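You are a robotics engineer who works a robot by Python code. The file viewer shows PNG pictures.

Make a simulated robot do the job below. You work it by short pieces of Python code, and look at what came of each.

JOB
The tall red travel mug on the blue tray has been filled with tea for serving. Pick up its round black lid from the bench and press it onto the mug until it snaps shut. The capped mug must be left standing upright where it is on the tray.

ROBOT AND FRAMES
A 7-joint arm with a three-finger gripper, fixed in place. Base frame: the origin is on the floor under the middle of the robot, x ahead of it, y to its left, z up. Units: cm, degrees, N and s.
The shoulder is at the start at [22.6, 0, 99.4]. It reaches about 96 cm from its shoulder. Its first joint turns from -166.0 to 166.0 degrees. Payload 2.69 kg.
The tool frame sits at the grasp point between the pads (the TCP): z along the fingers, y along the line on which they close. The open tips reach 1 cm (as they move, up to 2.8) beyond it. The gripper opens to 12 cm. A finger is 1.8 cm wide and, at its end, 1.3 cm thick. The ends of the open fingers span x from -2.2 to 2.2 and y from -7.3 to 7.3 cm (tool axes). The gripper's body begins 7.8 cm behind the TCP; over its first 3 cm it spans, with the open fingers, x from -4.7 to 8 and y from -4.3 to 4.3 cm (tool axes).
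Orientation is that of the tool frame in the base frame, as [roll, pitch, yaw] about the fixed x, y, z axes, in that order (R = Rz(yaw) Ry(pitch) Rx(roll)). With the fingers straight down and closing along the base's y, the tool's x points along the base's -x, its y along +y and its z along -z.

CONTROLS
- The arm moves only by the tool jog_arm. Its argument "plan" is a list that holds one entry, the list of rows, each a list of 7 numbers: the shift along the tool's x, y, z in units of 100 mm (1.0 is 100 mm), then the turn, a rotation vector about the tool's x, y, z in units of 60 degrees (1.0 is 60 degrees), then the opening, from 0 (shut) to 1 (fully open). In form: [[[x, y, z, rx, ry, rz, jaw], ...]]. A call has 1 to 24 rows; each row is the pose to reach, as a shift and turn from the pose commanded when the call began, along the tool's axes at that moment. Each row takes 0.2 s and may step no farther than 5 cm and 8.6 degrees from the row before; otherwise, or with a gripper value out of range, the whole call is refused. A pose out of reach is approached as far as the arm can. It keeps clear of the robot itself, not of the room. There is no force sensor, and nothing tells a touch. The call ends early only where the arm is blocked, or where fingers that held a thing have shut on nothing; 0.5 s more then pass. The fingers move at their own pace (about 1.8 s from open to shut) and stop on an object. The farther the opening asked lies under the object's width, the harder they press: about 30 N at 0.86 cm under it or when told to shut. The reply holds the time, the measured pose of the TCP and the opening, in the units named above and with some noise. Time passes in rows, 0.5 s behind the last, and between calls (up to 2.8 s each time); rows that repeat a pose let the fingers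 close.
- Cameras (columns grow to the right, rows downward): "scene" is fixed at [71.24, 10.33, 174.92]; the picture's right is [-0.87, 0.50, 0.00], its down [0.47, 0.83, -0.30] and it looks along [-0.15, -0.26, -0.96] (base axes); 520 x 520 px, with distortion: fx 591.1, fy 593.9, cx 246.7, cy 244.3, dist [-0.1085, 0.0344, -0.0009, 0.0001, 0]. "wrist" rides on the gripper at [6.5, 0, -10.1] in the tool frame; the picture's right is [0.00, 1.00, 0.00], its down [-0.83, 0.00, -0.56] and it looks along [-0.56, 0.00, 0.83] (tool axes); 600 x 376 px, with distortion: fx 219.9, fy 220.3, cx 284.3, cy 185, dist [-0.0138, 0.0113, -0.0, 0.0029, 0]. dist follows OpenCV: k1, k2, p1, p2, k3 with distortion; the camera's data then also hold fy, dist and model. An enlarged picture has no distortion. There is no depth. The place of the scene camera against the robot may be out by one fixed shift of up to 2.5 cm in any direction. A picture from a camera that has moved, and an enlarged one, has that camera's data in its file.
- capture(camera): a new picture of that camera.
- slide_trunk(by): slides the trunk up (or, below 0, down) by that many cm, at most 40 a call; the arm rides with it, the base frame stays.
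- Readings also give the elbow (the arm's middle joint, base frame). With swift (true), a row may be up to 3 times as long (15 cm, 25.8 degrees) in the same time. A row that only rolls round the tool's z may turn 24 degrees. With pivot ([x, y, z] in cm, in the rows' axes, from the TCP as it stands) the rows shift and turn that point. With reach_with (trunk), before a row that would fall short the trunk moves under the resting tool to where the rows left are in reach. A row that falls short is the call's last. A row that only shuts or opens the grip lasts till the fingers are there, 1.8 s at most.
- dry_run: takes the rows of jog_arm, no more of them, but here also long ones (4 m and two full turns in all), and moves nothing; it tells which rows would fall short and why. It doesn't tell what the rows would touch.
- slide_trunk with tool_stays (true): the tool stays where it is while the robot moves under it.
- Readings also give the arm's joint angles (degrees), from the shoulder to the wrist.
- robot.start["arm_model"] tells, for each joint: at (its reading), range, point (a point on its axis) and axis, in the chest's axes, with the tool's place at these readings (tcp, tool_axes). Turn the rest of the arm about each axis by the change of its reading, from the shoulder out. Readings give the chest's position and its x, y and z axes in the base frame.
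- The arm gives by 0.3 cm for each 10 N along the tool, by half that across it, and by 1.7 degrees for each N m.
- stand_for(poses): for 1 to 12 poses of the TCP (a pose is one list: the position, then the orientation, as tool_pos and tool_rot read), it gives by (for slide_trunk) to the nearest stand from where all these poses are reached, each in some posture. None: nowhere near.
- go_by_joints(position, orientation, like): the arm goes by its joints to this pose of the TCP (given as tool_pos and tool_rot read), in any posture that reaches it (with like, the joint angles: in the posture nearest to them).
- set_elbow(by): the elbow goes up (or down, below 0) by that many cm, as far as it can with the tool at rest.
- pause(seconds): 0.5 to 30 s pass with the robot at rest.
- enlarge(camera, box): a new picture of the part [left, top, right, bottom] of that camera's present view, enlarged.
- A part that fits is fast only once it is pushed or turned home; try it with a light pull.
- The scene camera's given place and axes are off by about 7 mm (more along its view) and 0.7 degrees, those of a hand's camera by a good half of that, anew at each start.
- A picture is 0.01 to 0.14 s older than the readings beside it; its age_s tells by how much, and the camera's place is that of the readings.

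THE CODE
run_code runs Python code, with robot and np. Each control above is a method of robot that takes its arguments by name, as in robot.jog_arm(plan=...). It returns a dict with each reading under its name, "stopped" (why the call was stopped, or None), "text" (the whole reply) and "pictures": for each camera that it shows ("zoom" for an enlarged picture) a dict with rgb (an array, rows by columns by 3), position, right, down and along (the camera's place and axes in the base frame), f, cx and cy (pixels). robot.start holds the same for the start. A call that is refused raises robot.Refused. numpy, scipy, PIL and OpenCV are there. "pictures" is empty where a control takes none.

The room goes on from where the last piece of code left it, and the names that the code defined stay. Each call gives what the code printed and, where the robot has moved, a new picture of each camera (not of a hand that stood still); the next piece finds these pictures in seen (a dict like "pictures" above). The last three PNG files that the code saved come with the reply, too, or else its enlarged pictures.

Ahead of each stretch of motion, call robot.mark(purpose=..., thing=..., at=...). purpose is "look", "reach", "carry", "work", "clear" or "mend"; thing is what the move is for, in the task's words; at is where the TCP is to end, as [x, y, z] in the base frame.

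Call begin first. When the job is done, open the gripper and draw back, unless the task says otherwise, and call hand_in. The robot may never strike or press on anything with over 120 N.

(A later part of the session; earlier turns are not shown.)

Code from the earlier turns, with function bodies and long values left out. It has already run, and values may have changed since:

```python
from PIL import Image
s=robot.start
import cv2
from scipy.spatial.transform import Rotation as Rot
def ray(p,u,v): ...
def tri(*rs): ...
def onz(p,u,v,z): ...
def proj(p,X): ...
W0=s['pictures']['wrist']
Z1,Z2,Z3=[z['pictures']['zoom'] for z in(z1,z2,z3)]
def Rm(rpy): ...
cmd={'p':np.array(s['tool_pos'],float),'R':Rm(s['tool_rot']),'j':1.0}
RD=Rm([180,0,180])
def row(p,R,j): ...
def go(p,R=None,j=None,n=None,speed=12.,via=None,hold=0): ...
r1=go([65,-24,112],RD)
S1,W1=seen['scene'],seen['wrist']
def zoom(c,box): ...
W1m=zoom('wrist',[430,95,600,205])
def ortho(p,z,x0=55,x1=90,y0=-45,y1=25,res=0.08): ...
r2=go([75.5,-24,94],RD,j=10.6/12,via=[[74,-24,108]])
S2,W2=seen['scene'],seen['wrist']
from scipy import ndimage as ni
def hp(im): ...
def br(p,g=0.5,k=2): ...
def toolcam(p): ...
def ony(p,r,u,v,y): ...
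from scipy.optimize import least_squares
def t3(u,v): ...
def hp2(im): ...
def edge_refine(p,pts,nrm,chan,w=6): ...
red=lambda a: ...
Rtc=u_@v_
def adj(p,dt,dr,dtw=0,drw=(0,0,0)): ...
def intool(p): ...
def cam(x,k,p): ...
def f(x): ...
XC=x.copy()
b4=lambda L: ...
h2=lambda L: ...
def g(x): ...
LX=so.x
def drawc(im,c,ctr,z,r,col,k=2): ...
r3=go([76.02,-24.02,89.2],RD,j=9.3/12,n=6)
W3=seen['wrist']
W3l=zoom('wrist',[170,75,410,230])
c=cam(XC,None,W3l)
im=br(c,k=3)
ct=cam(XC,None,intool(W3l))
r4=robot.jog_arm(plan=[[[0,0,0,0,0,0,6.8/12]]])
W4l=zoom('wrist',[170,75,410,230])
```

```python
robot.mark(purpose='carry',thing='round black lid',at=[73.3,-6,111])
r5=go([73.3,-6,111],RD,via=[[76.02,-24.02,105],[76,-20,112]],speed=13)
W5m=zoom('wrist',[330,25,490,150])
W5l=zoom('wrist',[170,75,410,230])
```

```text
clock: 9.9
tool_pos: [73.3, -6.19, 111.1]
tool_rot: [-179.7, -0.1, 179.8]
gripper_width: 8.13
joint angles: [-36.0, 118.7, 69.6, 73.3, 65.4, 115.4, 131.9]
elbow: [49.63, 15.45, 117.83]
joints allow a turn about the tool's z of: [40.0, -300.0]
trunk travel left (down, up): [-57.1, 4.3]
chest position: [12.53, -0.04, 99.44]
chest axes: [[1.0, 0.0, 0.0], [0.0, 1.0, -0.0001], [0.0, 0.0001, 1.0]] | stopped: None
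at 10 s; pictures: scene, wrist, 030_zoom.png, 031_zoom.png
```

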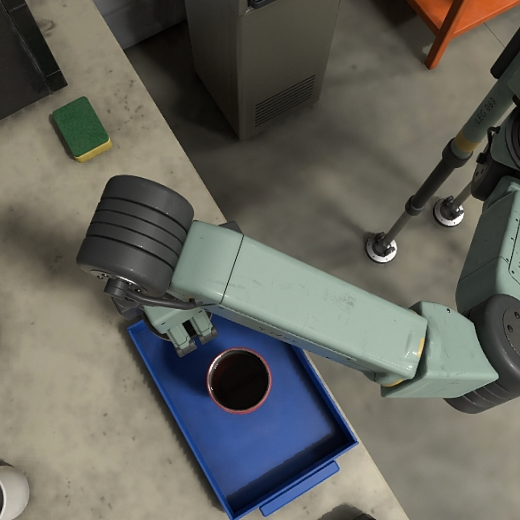

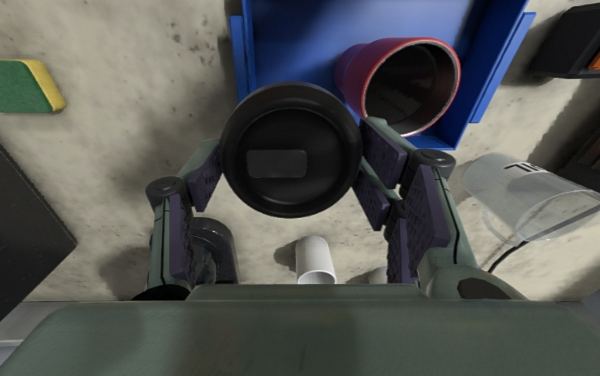

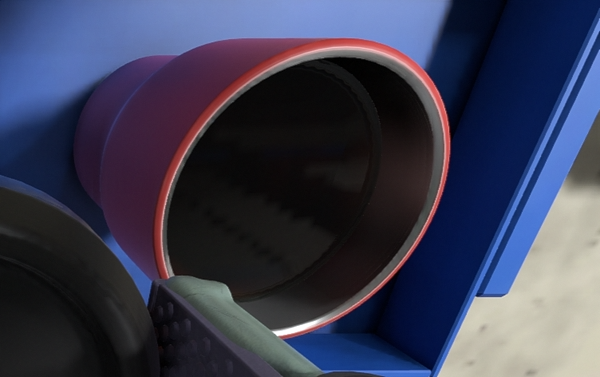

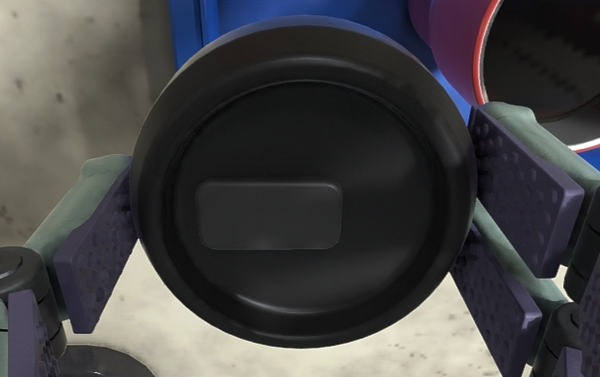

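```python
W5=seen['wrist']
def rimpts(c,mug,angs,r0=3.3,r1=4.4):
    a=c['rgb'].astype(float);im=a[...,0]-a[...,1];out=[]
    for t in np.radians(angs):
        rr=np.arange(r0,r1,.01);uv=proj(c,np.c_[mug[0]+rr*np.cos(t),mug[1]+rr*np.sin(t),np.full(len(rr),mug[2])])
        if uv.min()<0 or uv[:,0].max()>im.shape[1]-1 or uv[:,1].max()>im.shape[0]-1:continue
        v=ni.map_coordinates(im,[uv[:,1],uv[:,0]],order=1)
        if v.max()<60 or v[0]>25:continue
        i=np.argmax(v>0.45*v.max());out.append(uv[i])
    return np.array(out)
mug=XC[31:35]
cams={'S':cam(XC,'S',Z2),'W1':cam(XC,'W1',W1m),'W5':cam(XC,None,W5m)}
RP={k:rimpts(c,mug,np.arange(0,360,6)) for k,c in cams.items()}
def fitrim(keys,R=None):
    def g(x):return [np.linalg.norm(onz(cams[k],*q,x[2])[:2]-x[:2])-(R or x[3]) for k in keys for q in RP[k]]
    so=least_squares(g,[*mug[:3],3.75],loss='soft_l1',f_scale=.03);return so.x,round(np.std(so.fun),3)
print({k:len(v) for k,v in RP.items()})
for ks in(['S','W1','W5'],['S','W5'],['W1','W5'],['S','W1']):print(ks,fitrim(ks))
Rr=fitrim(['S','W1','W5'])[0][3]
for k in cams:print(k,fitrim([k],Rr))
# lid in tool frame
ct=cam(XC,None,intool(W4l))
sh=[t3(*q) for q in[(920,75),(800,88),(700,122),(560,208),(1040,86),(1140,120),(1280,210),(389,540),(1432,540),(1400,380),(423,380)]]
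def g(x):return [np.linalg.norm(onz(ct,*q,x[2])[:2]-x[:2])-4.07 for q in sh]
so=least_squares(g,[0,0,1]);print('lid shoulder in tool',so.x,np.std(so.fun));LT=so.x
```

```text
{'S': 60, 'W1': 24, 'W5': 48}
['S', 'W1', 'W5'] (array([ 71.21,   3.81, 101.7 ,   3.76]), np.float64(0.061))
['S', 'W5'] (array([ 71.2 ,   3.81, 101.83,   3.75]), np.float64(0.044))
['W1', 'W5'] (array([ 71.2 ,   3.99, 101.55,   3.74]), np.float64(0.044))
['S', 'W1'] (array([ 71.23,   3.78, 101.66,   3.76]), np.float64(0.016))
S (array([ 71.22,   3.79, 101.71,   3.75]), np.float64(0.006))
W1 (array([ 71.39,   4.3 , 101.27,   3.75]), np.float64(0.006))
W5 (array([ 71.18,   4.03, 101.5 ,   3.75]), np.float64(0.008))
lid shoulder in tool [0.02 0.04 1.14] 0.011071088573488144
at 10 s; pictures: none, as the robot has not moved
```

```python
robot.mark(purpose='carry',thing='round black lid',at=[71.2,3.95,106])
r6=go([71.2,4.1,106],RD,via=[[71.4,3.3,111]],speed=9)
W6l=zoom('wrist',[170,60,410,215])
```

```text
clock: 11.7
tool_pos: [71.24, 4.01, 105.73]
tool_rot: [-179.8, -0.1, 179.9]
gripper_width: 8.13
joint angles: [-52.7, 112.4, 67.2, 86.5, 66.9, 112.3, 137.1]
elbow: [44.99, 23.97, 114.44]
joints allow a turn about the tool's z of: [30.0, -310.0]
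trunk travel left (down, up): [-57.1, 4.3]
chest position: [12.62, 0.02, 99.33]
chest axes: [[1.0, 0.0, 0.0], [0.0, 1.0, 0.0], [0.0, 0.0, 1.0]] | stopped: None
at 12 s; pictures: scene, wrist, 034_zoom.png
```

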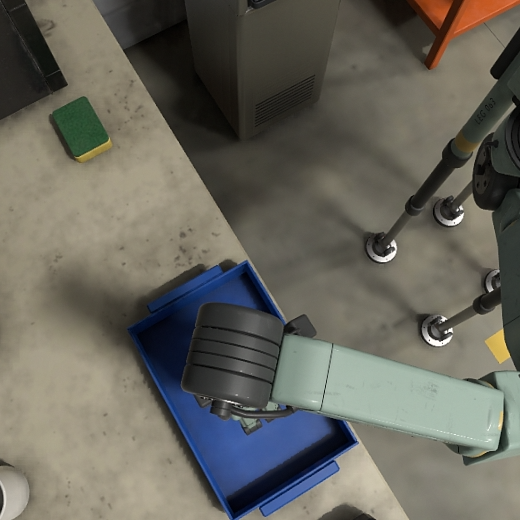

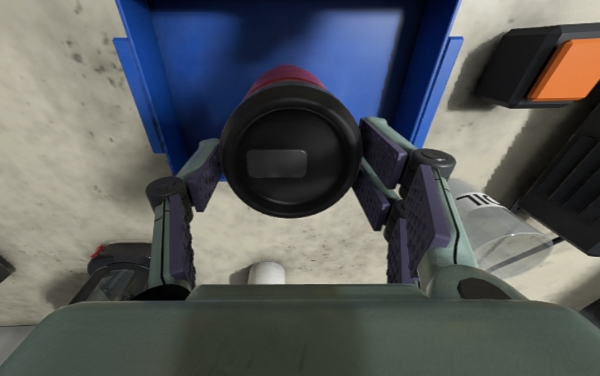

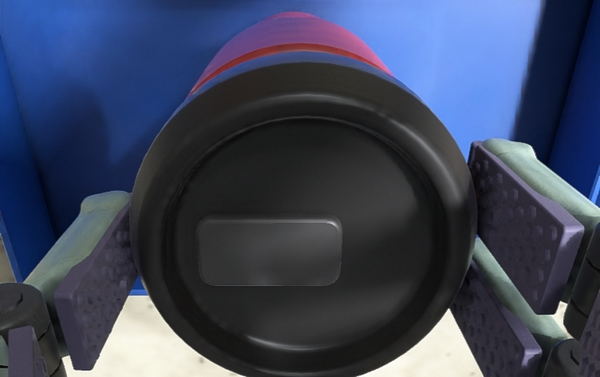

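```python
W6=seen['wrist'];S6=seen['scene']
W6z=zoom('wrist',[235,55,345,125])
c=cam(XC,None,W6z);im=br(c,.7,3)
drawc(im,c,[71.2,3.95],101.4,3.96,(0,255,0),3)
ct=cam(XC,None,intool(W6z))
drawc(im,ct,LT[:2],LT[2],4.07,(255,255,0),3);drawc(im,ct,LT[:2],LT[2]+1.36,4.07,(0,255,255),3)
Image.fromarray(im).save('a.png')
c=cam(XC,None,W5m);im=br(c,.7,3)
for z,r in[(101.4,3.96),(93.5,3.9),(91,3.3),(86.4,3.2)]:drawc(im,c,[71.2,3.98],z,r,(0,255,0),3)
Image.fromarray(im).save('b.png')
```

```text
at 12 s; pictures: a.png, b.png
```

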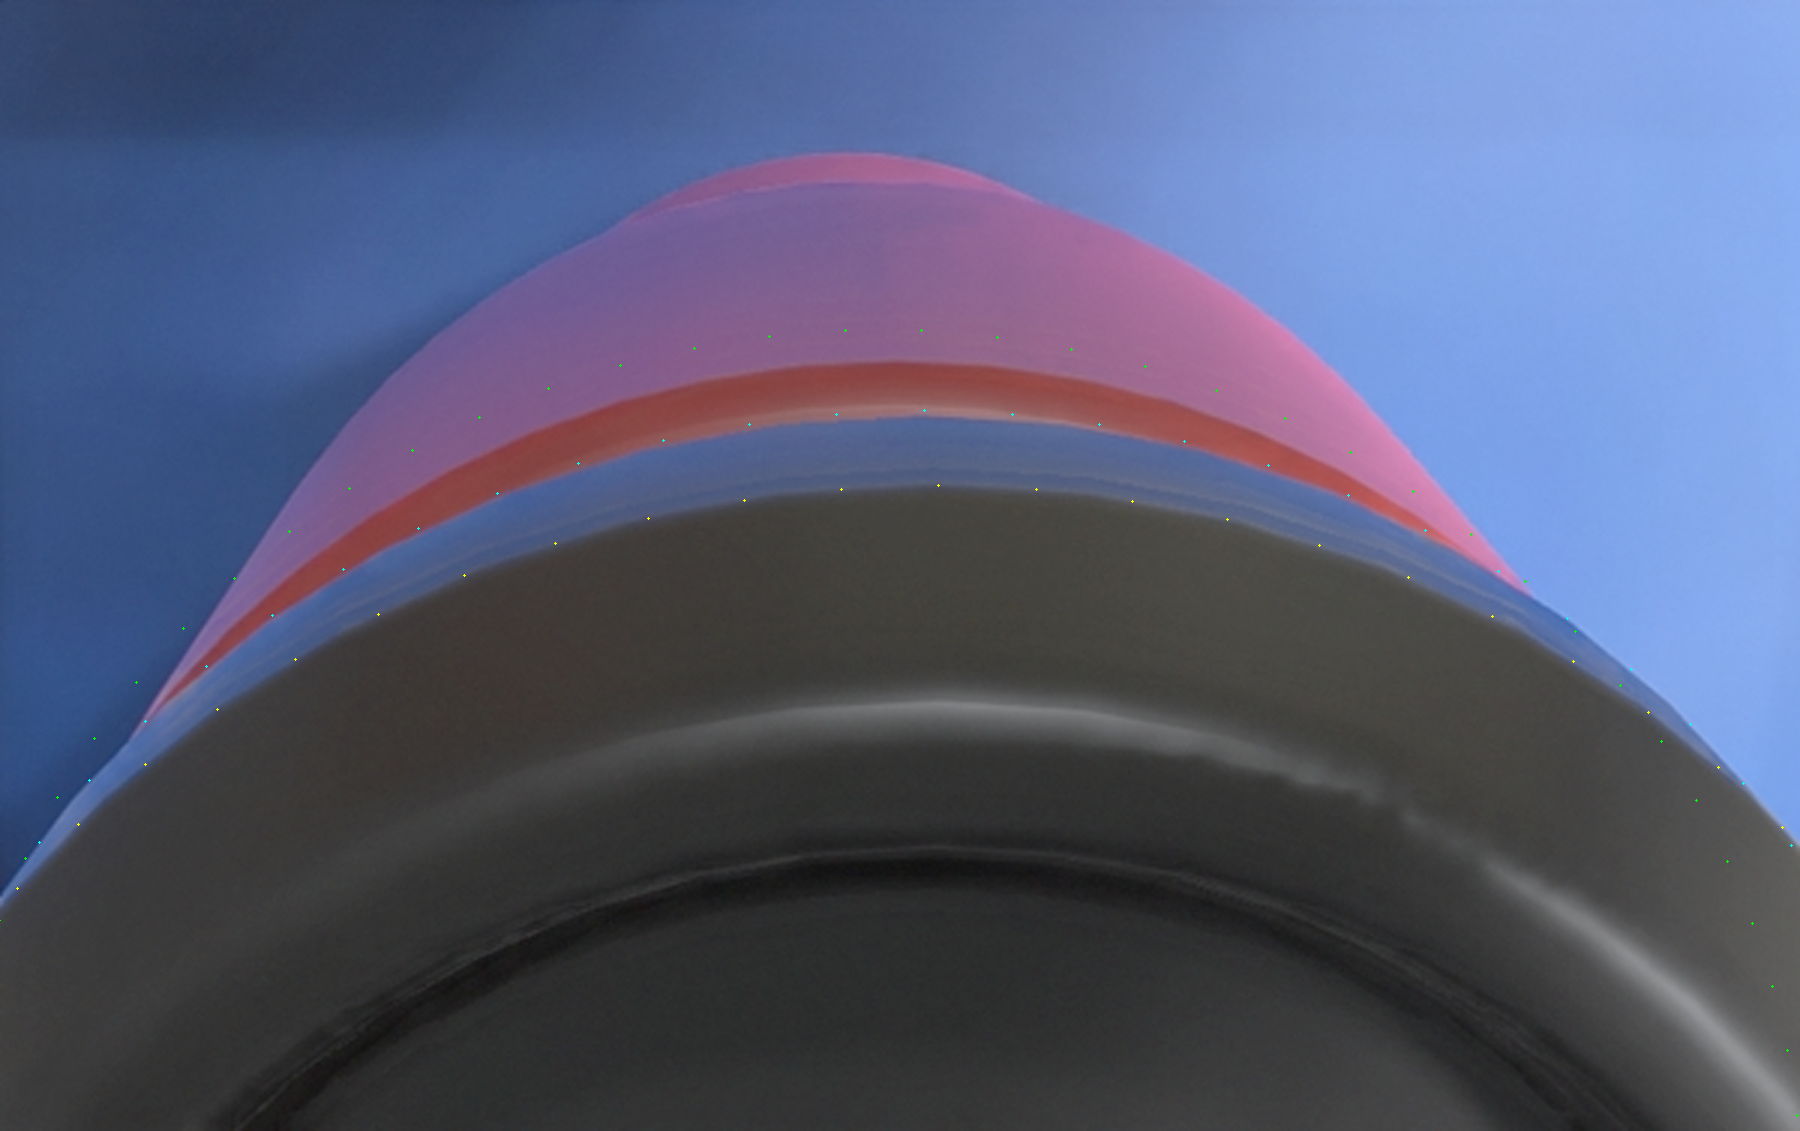

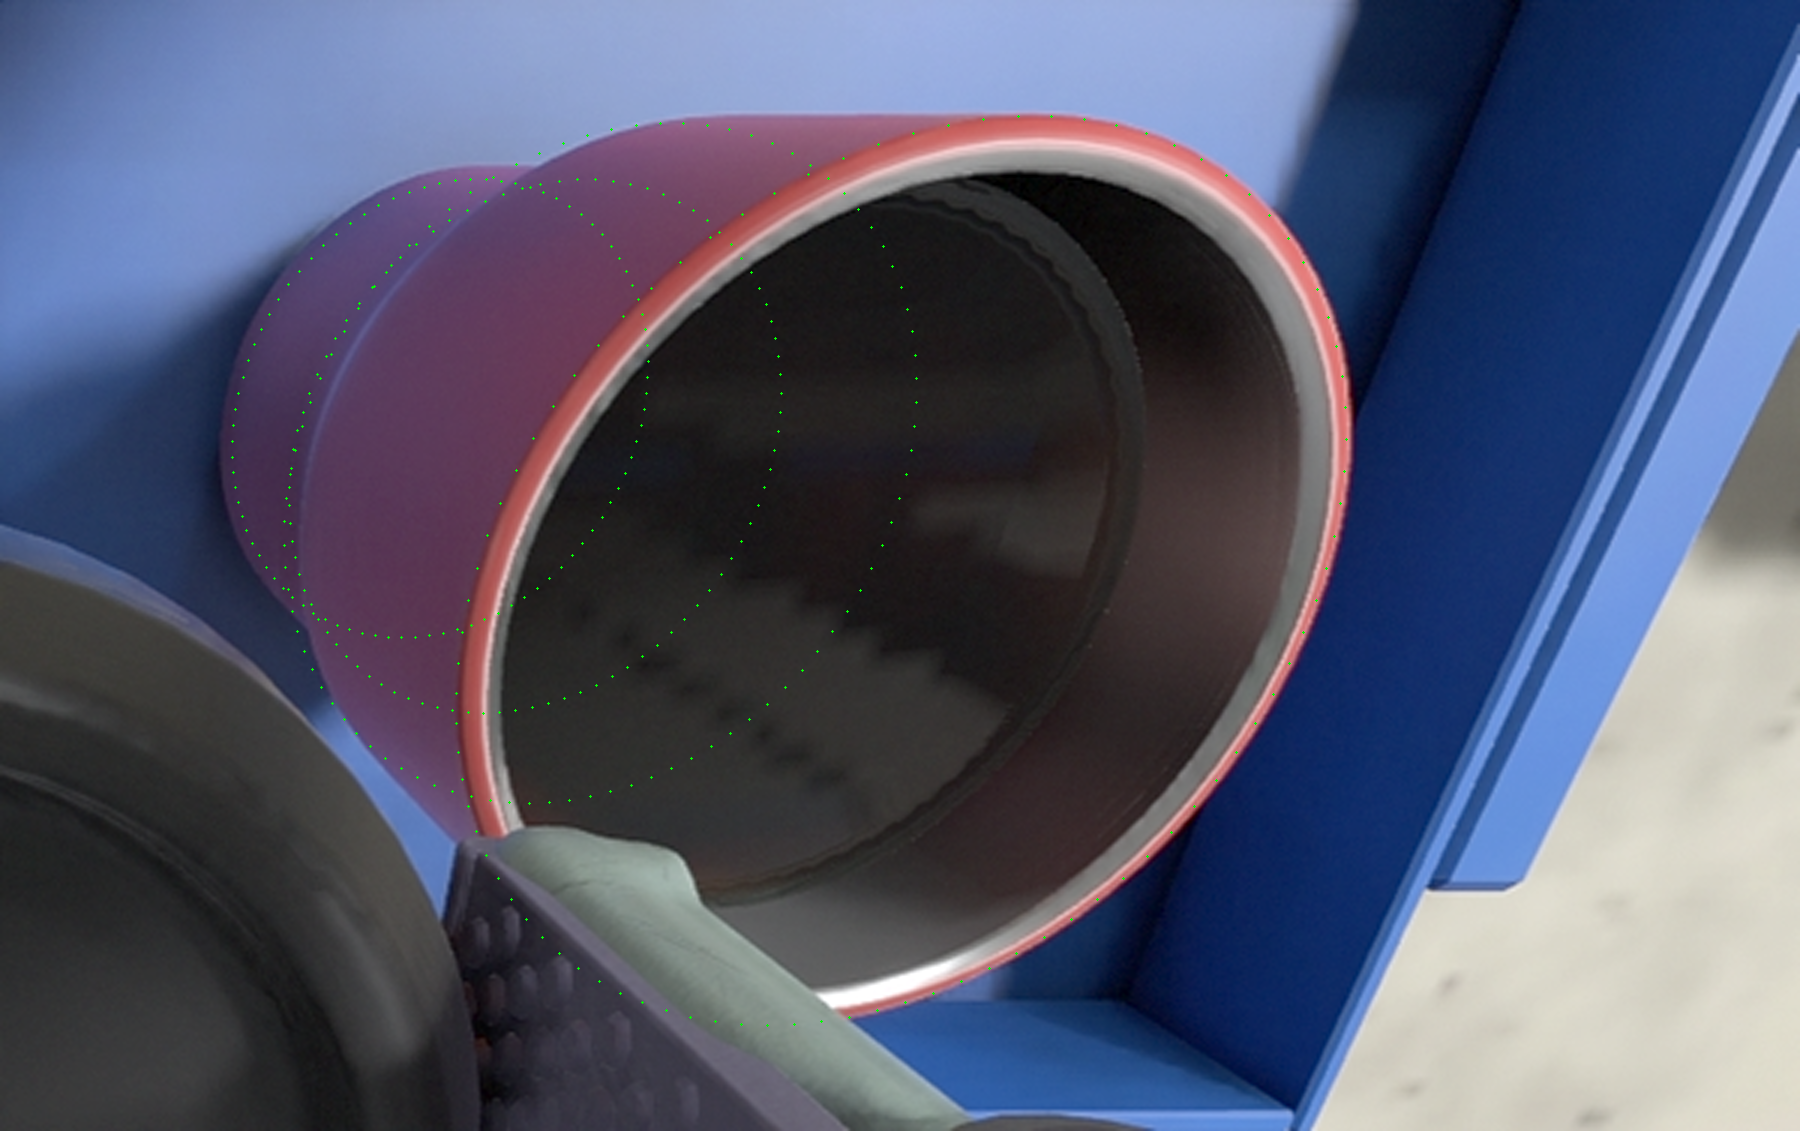

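```python
a=W6z['rgb'].astype(float);im=a[...,0]-a[...,2]
pts=[]
for u in range(70,480,12):
    col=ni.gaussian_filter1d(a[:,u-1:u+2,2].mean(1),.8)
    v0=int(120+((u-298)/190)**2*52-12 if u>298 else 120+((u-298)/228)**2*92-18)
    seg=np.gradient(col)[v0:v0+26];pts.append((u,v0+seg.argmin()))
print(pts)
for zt in(4.2,4.4,4.6):
  for R in(3.93,3.97):
    so=least_squares(lambda x:[np.linalg.norm(onz(ct,*q,zt)[:2]-x)-R for q in pts],[0,0],loss='soft_l1',f_scale=.01);print(zt,R,so.x,np.median(np.abs(so.fun)))
print(W6['position'],W6z['position'],W6l['position'],W6['along'],W6z['along'])
```

```text
[(70, np.int64(216)), (82, np.int64(204)), (94, np.int64(193)), (106, np.int64(184)), (118, np.int64(175)), (130, np.int64(168)), (142, np.int64(161)), (154, np.int64(154)), (166, np.int64(149)), (178, np.int64(143)), (190, np.int64(139)), (202, np.int64(135)), (214, np.int64(131)), (226, np.int64(128)), (238, np.int64(126)), (250, np.int64(124)), (262, np.int64(122)), (274, np.int64(121)), (286, np.int64(120)), (298, np.int64(120)), (310, np.int64(120)), (322, np.int64(121)), (334, np.int64(122)), (346, np.int64(124)), (358, np.int64(126)), (370, np.int64(128)), (382, np.int64(131)), (394, np.int64(135)), (406, np.int64(139)), (418, np.int64(143)), (430, np.int64(149)), (442, np.int64(154)), (454, np.int64(161)), (466, np.int64(168)), (478, np.int64(176))]
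4.2 3.93 [ 0.07 -0.  ] 0.0023239737016140793
4.2 3.97 [ 0.03 -0.  ] 0.0031690766297658435
4.4 3.93 [ 0.05 -0.  ] 0.002801954148655472
4.4 3.97 [ 0.01 -0.  ] 0.002539543186437232
4.6 3.93 [ 0.02 -0.  ] 0.005105410368299701
4.6 3.97 [-0.02 -0.  ] 0.0036698794277958413
[ 64.85   4.04 115.76] [ 64.85   4.04 115.76] [ 64.85   4.04 115.76] [ 0.56 -0.   -0.83] [ 0.56 -0.   -0.83]
at 12 s; pictures: none, as the robot has not moved
```

```python
robot.mark(purpose='carry',thing='round black lid',at=[71.2,4.0,104.0])
r7=go([71.2,4.08,104.2],RD,n=6)
W7z=zoom('wrist',[235,55,345,125]);W7l=zoom('wrist',[170,60,410,215])
print(W7z['position'])
```

```text
clock: 13.2
tool_pos: [71.22, 3.91, 104.27]
tool_rot: [-179.8, 0.2, 179.8]
gripper_width: 8.13
joint angles: [-53.3, 111.1, 67.8, 88.8, 67.8, 110.8, 136.2]
elbow: [45.05, 24.64, 113.39]
joints allow a turn about the tool's z of: [30.0, -310.0]
trunk travel left (down, up): [-57.1, 4.3]
chest position: [12.6, 0.02, 99.33]
chest axes: [[1.0, 0.0, 0.0003], [0.0, 1.0, 0.0], [-0.0003, 0.0, 1.0]] | stopped: None
[ 64.73   3.89 114.2 ]
at 13 s; pictures: scene, wrist, 038_zoom.png, 039_zoom.png
```

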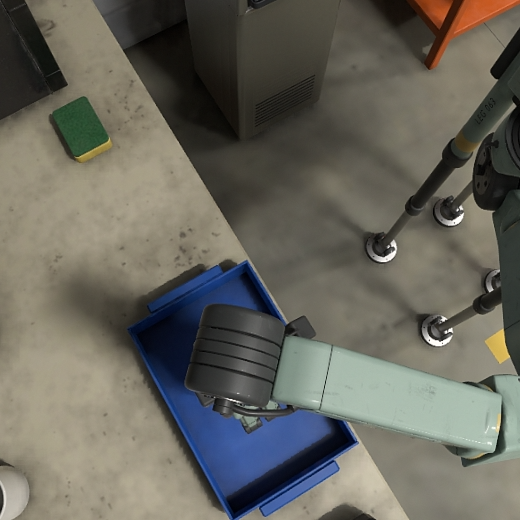

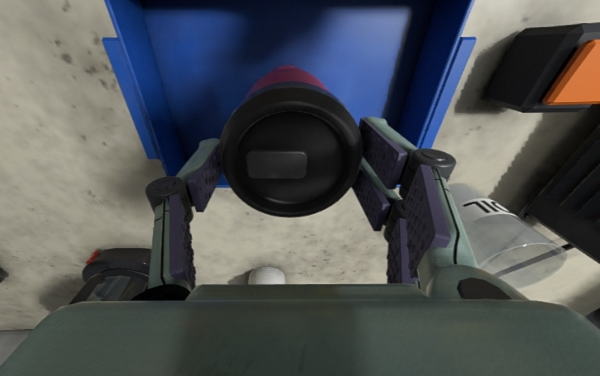

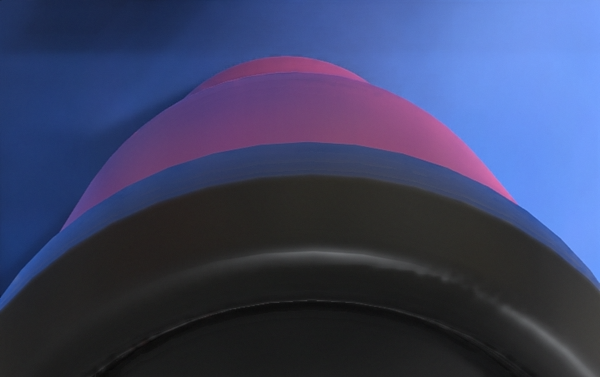

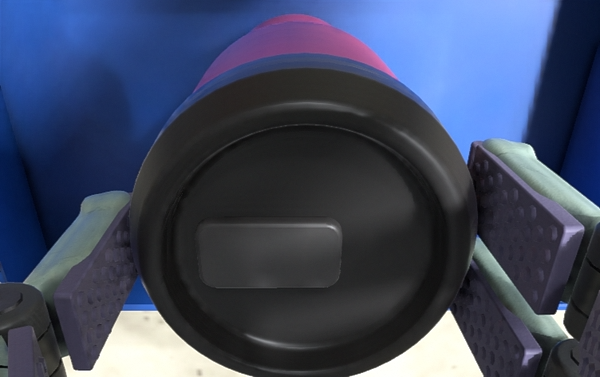

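```python
W7=seen['wrist'];S7=seen['scene']
W7f=zoom('wrist',[170,75,410,230])
Image.fromarray(br(W7f,k=3)).save('a.png')
Image.fromarray(br(W5l,k=3)).save('b.png')
Image.fromarray(np.vstack([br(W6z,.7,2),br(W7z,.7,2)])).save('c.png')
am=s['arm_model']
def fk(r):
    T=np.eye(4)
    for q,q0,p,a in zip(r['joint angles'],am['at'],am['point'],am['axis']):
        R=Rot.from_rotvec(np.array(a)/np.linalg.norm(a)*(q-q0),degrees=True).as_matrix();M=np.eye(4);M[:3,:3]=R;M[:3,3]=p-R@np.array(p);T=T@M
    return (T@np.r_[am['tcp'],1])[:3]+r['chest position'],Rot.from_matrix(T[:3,:3]@np.array(am['tool_axes']).T).as_euler('xyz',degrees=True)
for r,W in((s,W0),(r1,W1),(r2,W2),(r3,W3),(r5,W5),(r6,W6),(r7,W7)):
    C=np.array([W['right'],W['down'],W['along']]).T;R=C@Rtc.T
    print(r['tool_pos'],r['tool_rot'],*fk(r),W['position']-R@[6.5,0,-10.1],Rot.from_matrix(R).as_euler('xyz',degrees=True))
```

```text
[50.09, -26.02, 112.94] [179.9, 0.0, -179.9] [ 49.97 -26.13 112.94] [-179.93   -0.04 -179.96] [ 50.23 -26.12 112.92] [ 179.95   -0.06 -179.87]
[65.05, -23.98, 111.89] [179.9, -0.1, -179.9] [ 65.01 -23.95 111.96] [ 179.95   -0.07 -179.93] [ 65.1  -24.   112.03] [ 179.93   -0.11 -179.9 ]
[75.55, -24.09, 93.79] [-179.7, -0.1, 179.9] [ 75.46 -24.11  93.87] [-179.72   -0.12  179.92] [ 75.57 -24.18  93.84] [-179.78   -0.03  179.86]
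[76.09, -24.15, 89.07] [-179.7, -0.1, 179.8] [ 75.99 -24.26  89.18] [-179.68   -0.04  179.8 ] [ 76.2  -24.13  89.29] [-179.88   -0.03  179.88]
[73.3, -6.19, 111.1] [-179.7, -0.1, 179.8] [ 73.15  -6.18 111.09] [-179.76   -0.09  179.83] [ 73.2   -6.13 111.  ] [-179.82   -0.11  179.89]
[71.24, 4.01, 105.73] [-179.8, -0.1, 179.9] [ 71.21   4.07 105.75] [-179.74   -0.12  179.85] [ 71.34   4.02 105.66] [-179.89   -0.04  179.98]
[71.22, 3.91, 104.27] [-179.8, 0.2, 179.8] [ 71.23   3.95 104.2 ] [-179.79    0.22  179.93] [ 71.28   3.87 104.13] [-179.9     0.27  179.98]
at 13 s; pictures: a.png, b.png, c.png
```

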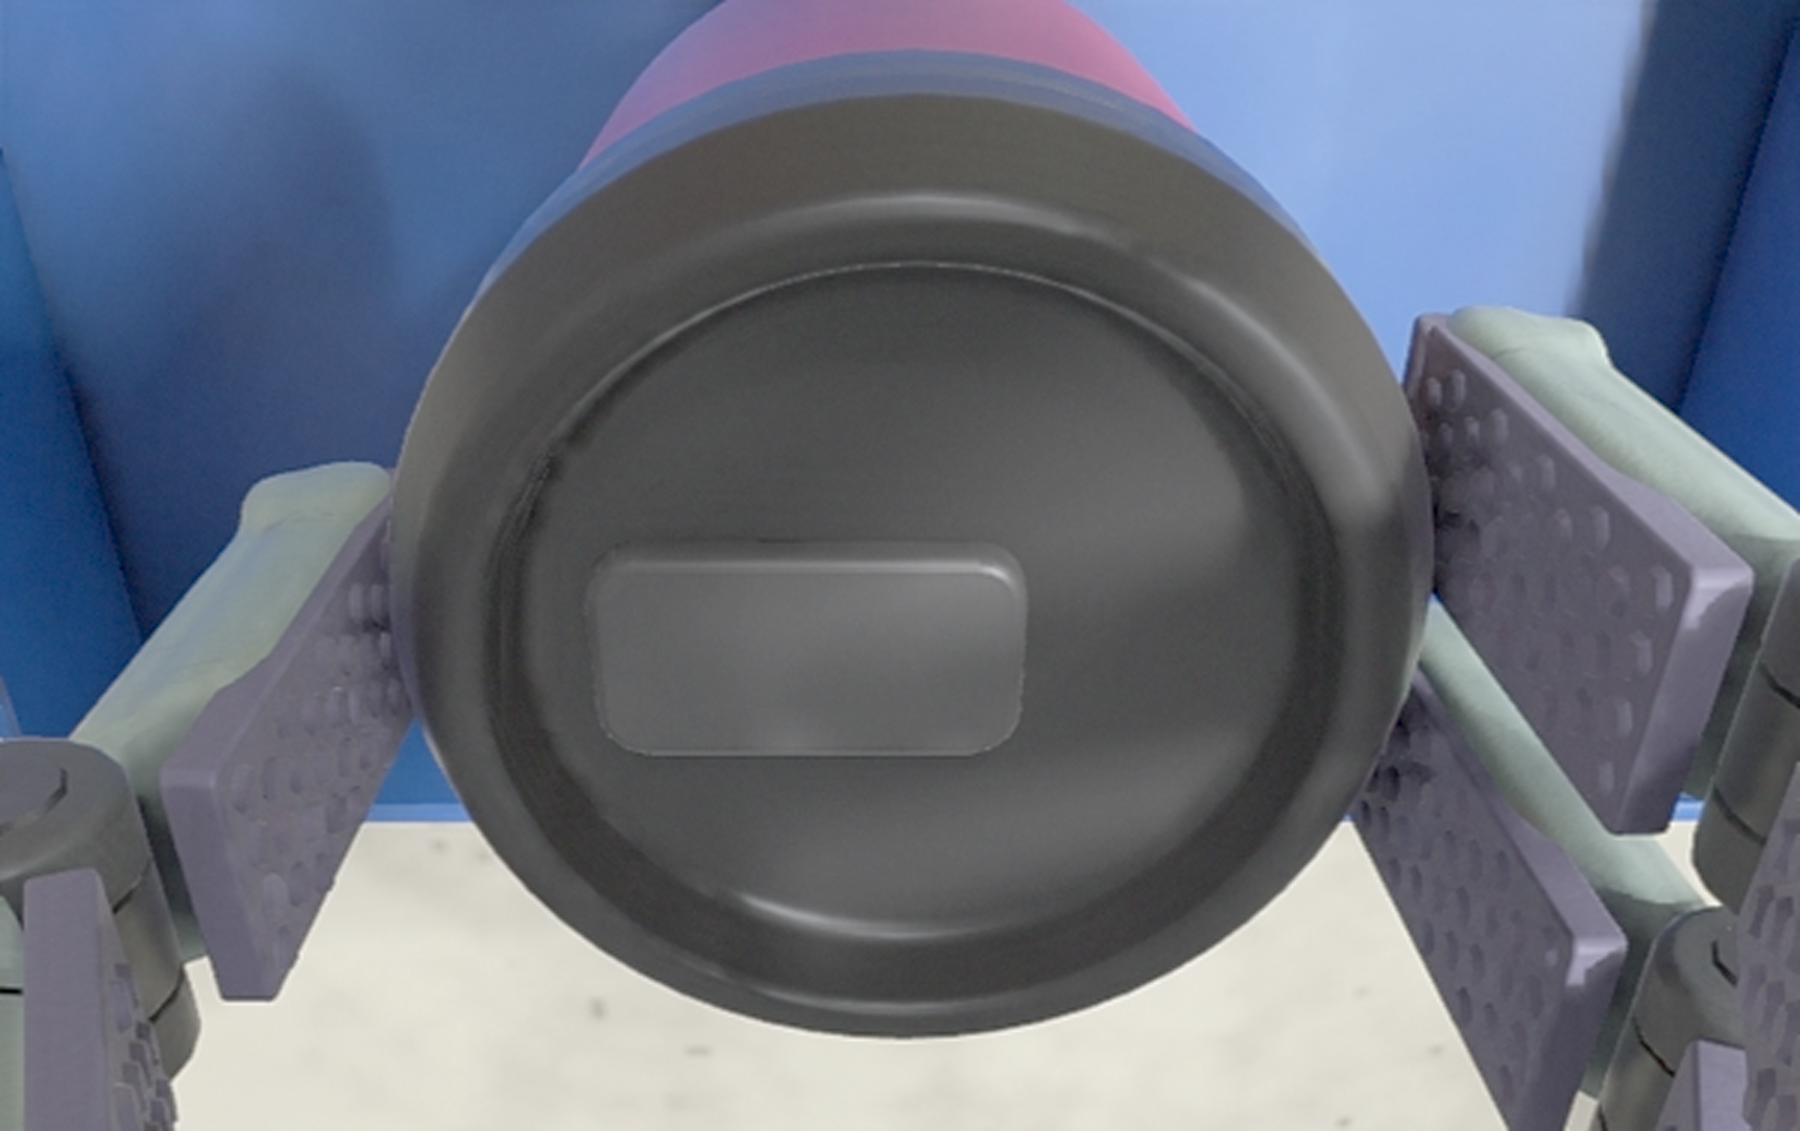

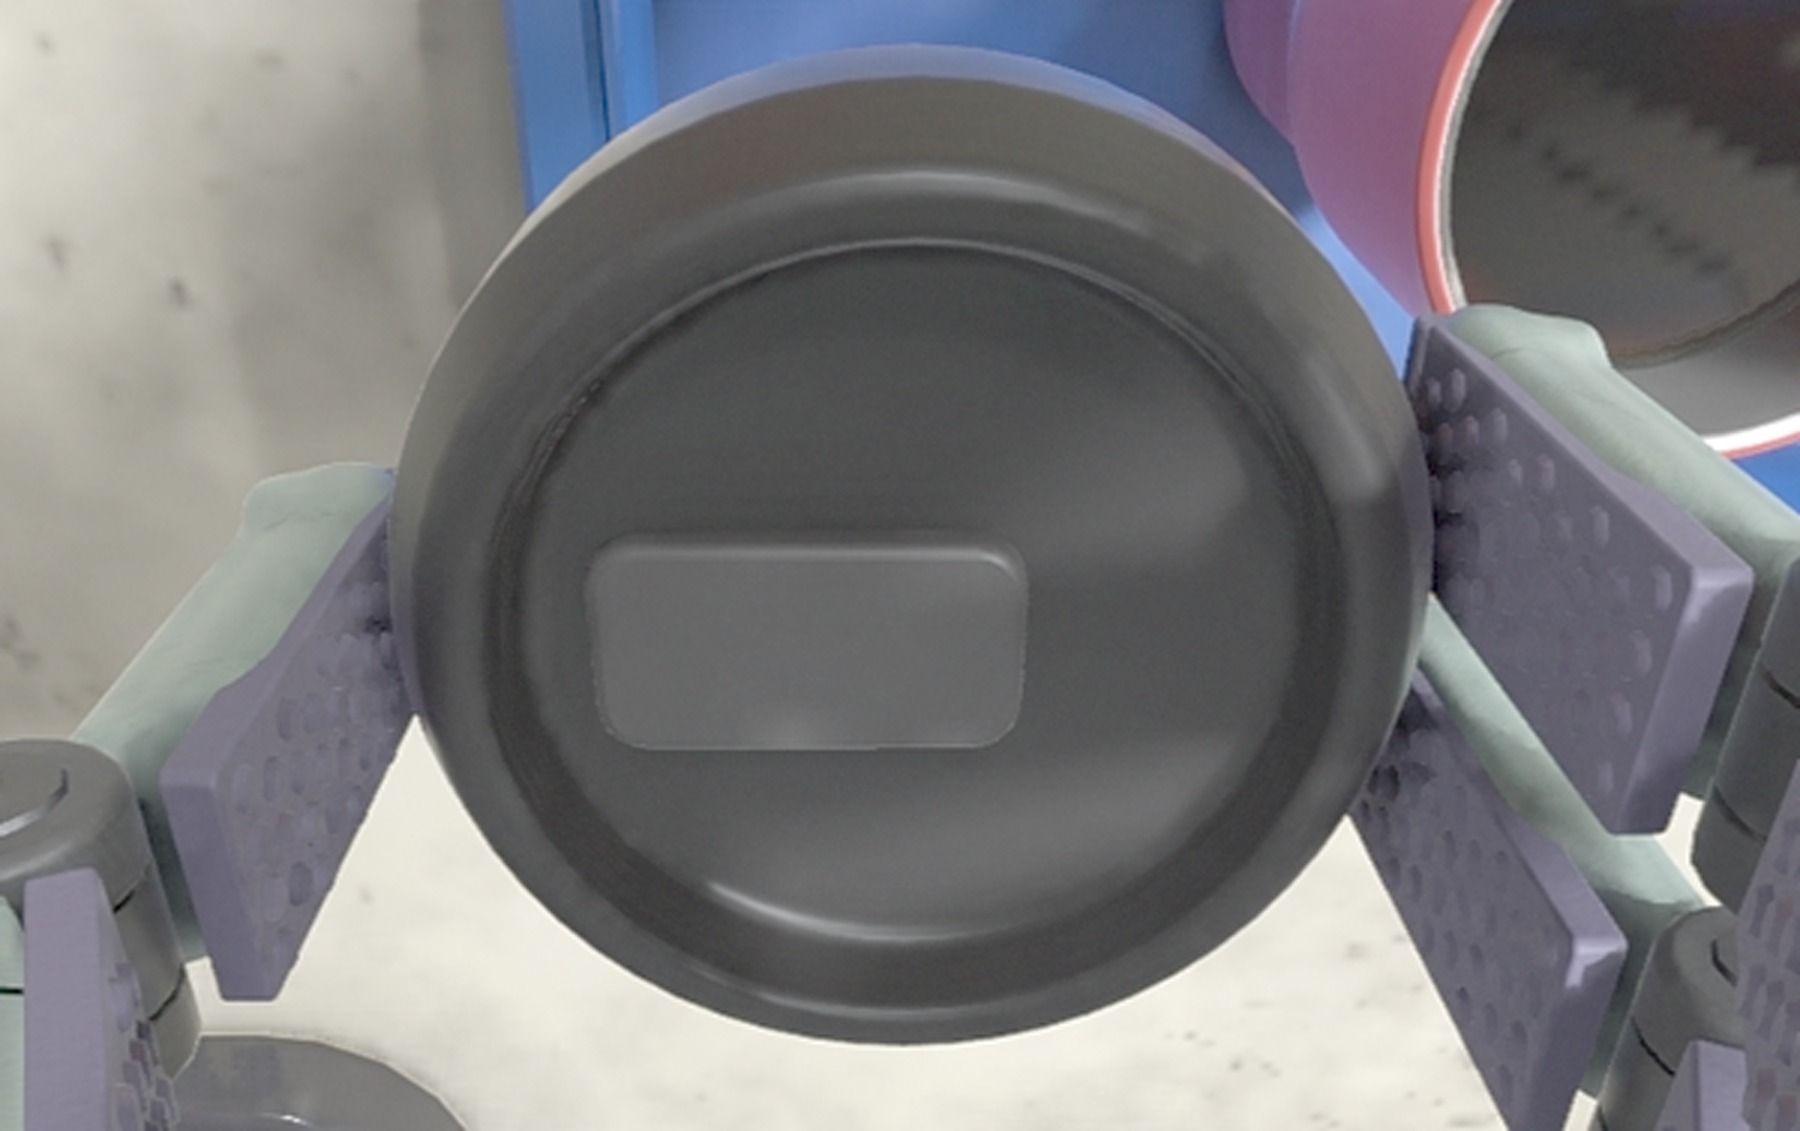

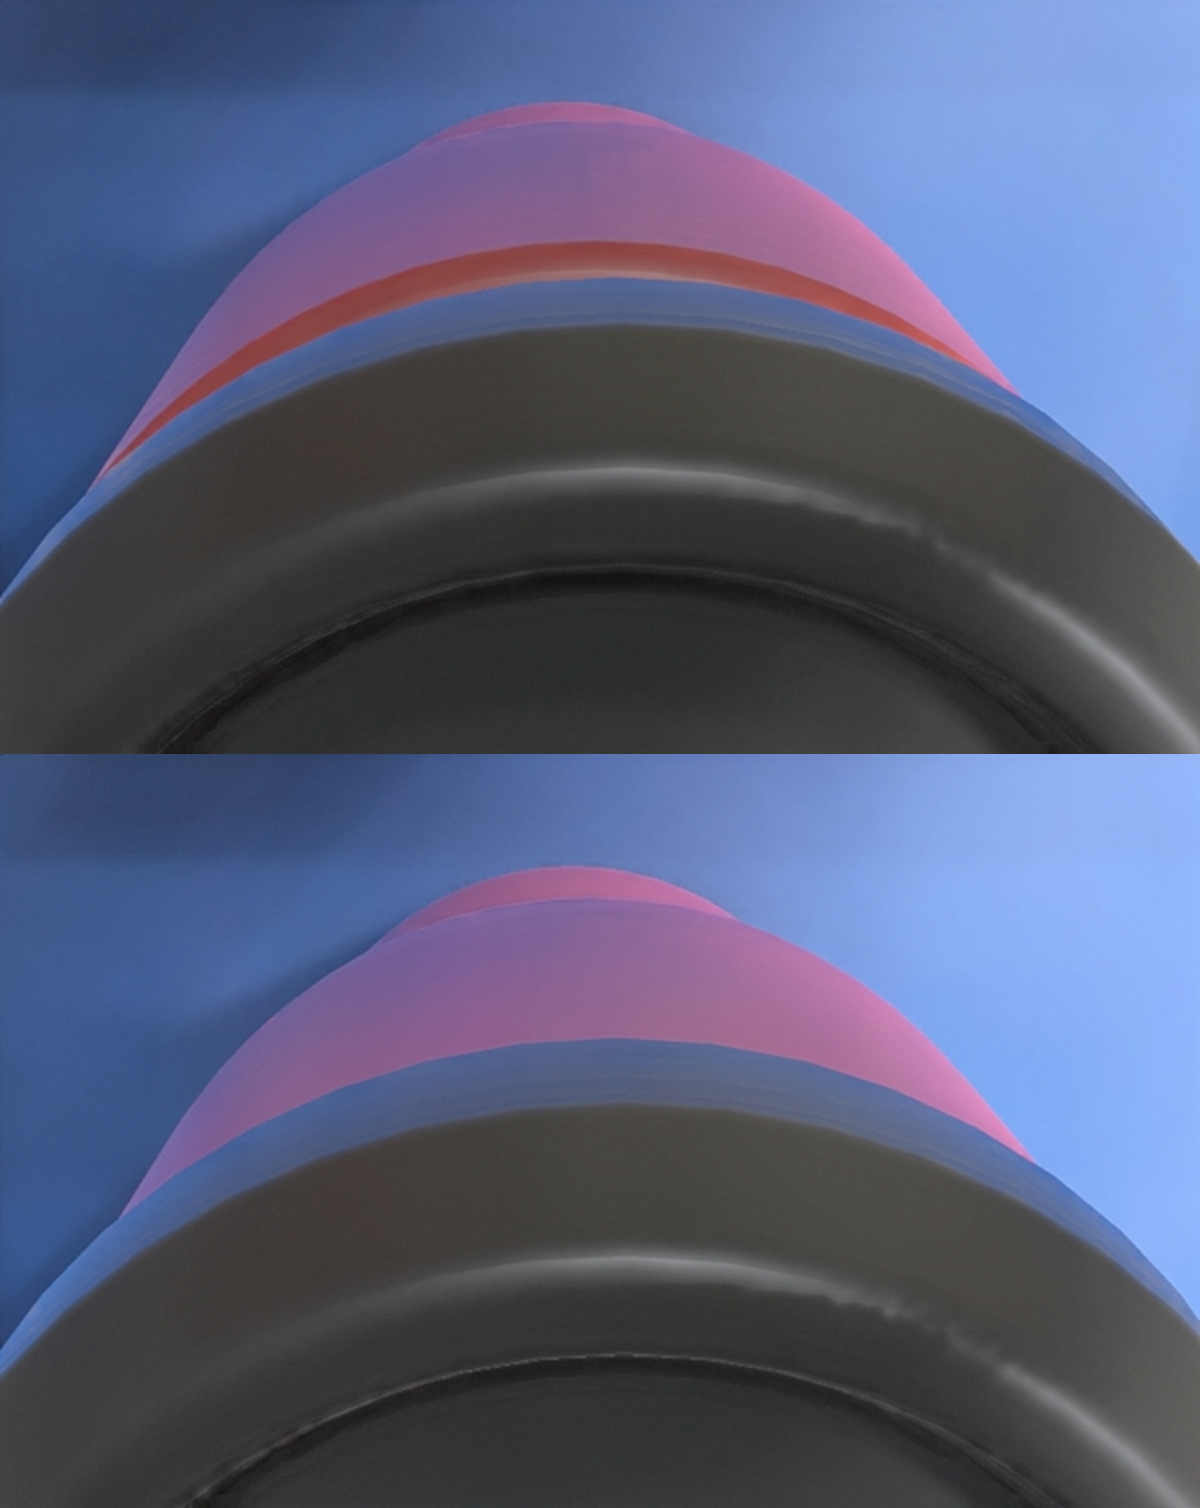

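```python
cl=cam(XC,None,intool(W5l))
vb=[43,75,240,749,1046];zs=[2.45,1.14,.4,.8,.35]
PL=np.array([onz(cl,*t3(915,v),z) for v,z in zip(vb,zs)]);print(PL)
def lidpose(va,wid=1043):
    def g(x):
        R=Rot.from_rotvec([0,x[2],0],degrees=True).as_matrix();c0=np.array([0,0,1.8])
        Q=(PL-c0)@R.T+c0+[x[0],0,x[1]]
        d=lambda dx,dz:(np.array([dx,0,1.14+dz])-cl['position'])@cl['along']
        return np.r_[proj(cl,Q)[:,1]-[t3(915,v)[1] for v in va],(1043*d(0,0)/d(x[0]-.66*np.radians(x[2]),x[1])-wid)/3]
    so=least_squares(g,[0,0,0]);return so.x,so.fun
print(lidpose([49,94,263,756,1038]))
# mug base and shoulder, near edge, in the world and tool frames
for c,vb_,vs_ in((W6z,(566/2,101/2),(575/2,121/2)),(W7z,(575/2,(866-754)/2),(590/2,(898-754)/2))):
    cw=cam(XC,None,c);print(onz(cw,*vb_,86.5),onz(cw,*vs_,94))
def sil(c,us):
    a=c['rgb'].astype(float);im=a[...,0]/(a[...,1]+1);out=[]
    for u in us:
        col=ni.gaussian_filter1d(im[:,u],1);out.append((u,np.gradient(col)[:240].argmax()))
    return out
for c in(W6z,W7z):
    cw=cam(XC,None,c)
    pb=sil(c,range(225,335,8));ps=sil(c,list(range(130,180,6))+list(range(385,440,6)))
    print(least_squares(lambda x:[np.linalg.norm(onz(cw,*q,86.5)[:2]-x)-3.35 for q in pb],[71,4]).x,least_squares(lambda x:[np.linalg.norm(onz(cw,*q,94)[:2]-x)-3.96 for q in ps],[71,4]).x)
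```

```text
[[ 4.09  0.04  2.45]
 [ 4.1  -0.    1.14]
 [ 3.24 -0.01  0.4 ]
 [-0.86  0.09  0.8 ]
 [-3.66  0.13  0.35]]
(array([-0.02, -0.02,  3.13]), array([-0.48, -0.42,  0.63, -0.33,  0.67, -0.49]))
[67.98  4.   86.5 ] [67.46  3.99 94.  ]
[67.97  3.93 86.5 ] [67.46  3.93 94.  ]
[71.98  5.01] [71.8   4.34]
[71.32  3.9 ] [71.39  3.91]
at 13 s; pictures: none, as the robot has not moved
```

```python
robot.mark(purpose='work',thing='round black lid',at=[71.3,4.0,103.9])
r8=go([71.32,4.14,103.5],RD,n=5)
W8z=zoom('wrist',[235,55,345,125]);W8f=zoom('wrist',[170,75,410,230])
def tcp(r,W):
    C=np.array([W['right'],W['down'],W['along']]).T;R=C@Rtc.T
    print(r['tool_pos'],r['tool_rot'],*fk(r),W['position']-R@[6.5,0,-10.1],Rot.from_matrix(R).as_euler('xyz',degrees=True))
tcp(r8,W8z)
Image.fromarray(br(W8f,k=3)).save('a.png');Image.fromarray(np.vstack([br(W7z,.7,2),br(W8z,.7,2)])).save('c.png')
```

```text
clock: 14.4
tool_pos: [71.22, 3.96, 104.0]
tool_rot: [-179.7, 0.3, 179.8]
gripper_width: 8.13
joint angles: [-53.3, 110.8, 67.9, 88.9, 68.0, 110.6, 136.4]
elbow: [45.0, 24.69, 113.59]
joints allow a turn about the tool's z of: [30.0, -310.0]
trunk travel left (down, up): [-57.1, 4.3]
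chest position: [12.5, -0.05, 99.38]
chest axes: [[1.0, 0.0, 0.0013], [0.0, 1.0, 0.0001], [-0.0013, -0.0001, 1.0]] | stopped: None
[71.22, 3.96, 104.0] [-179.7, 0.3, 179.8] [ 71.22   3.89 104.  ] [-179.65    0.23  179.76] [ 71.26   3.93 103.93] [-179.75    0.26  179.8 ]
at 14 s; pictures: scene, wrist, a.png, c.png
```

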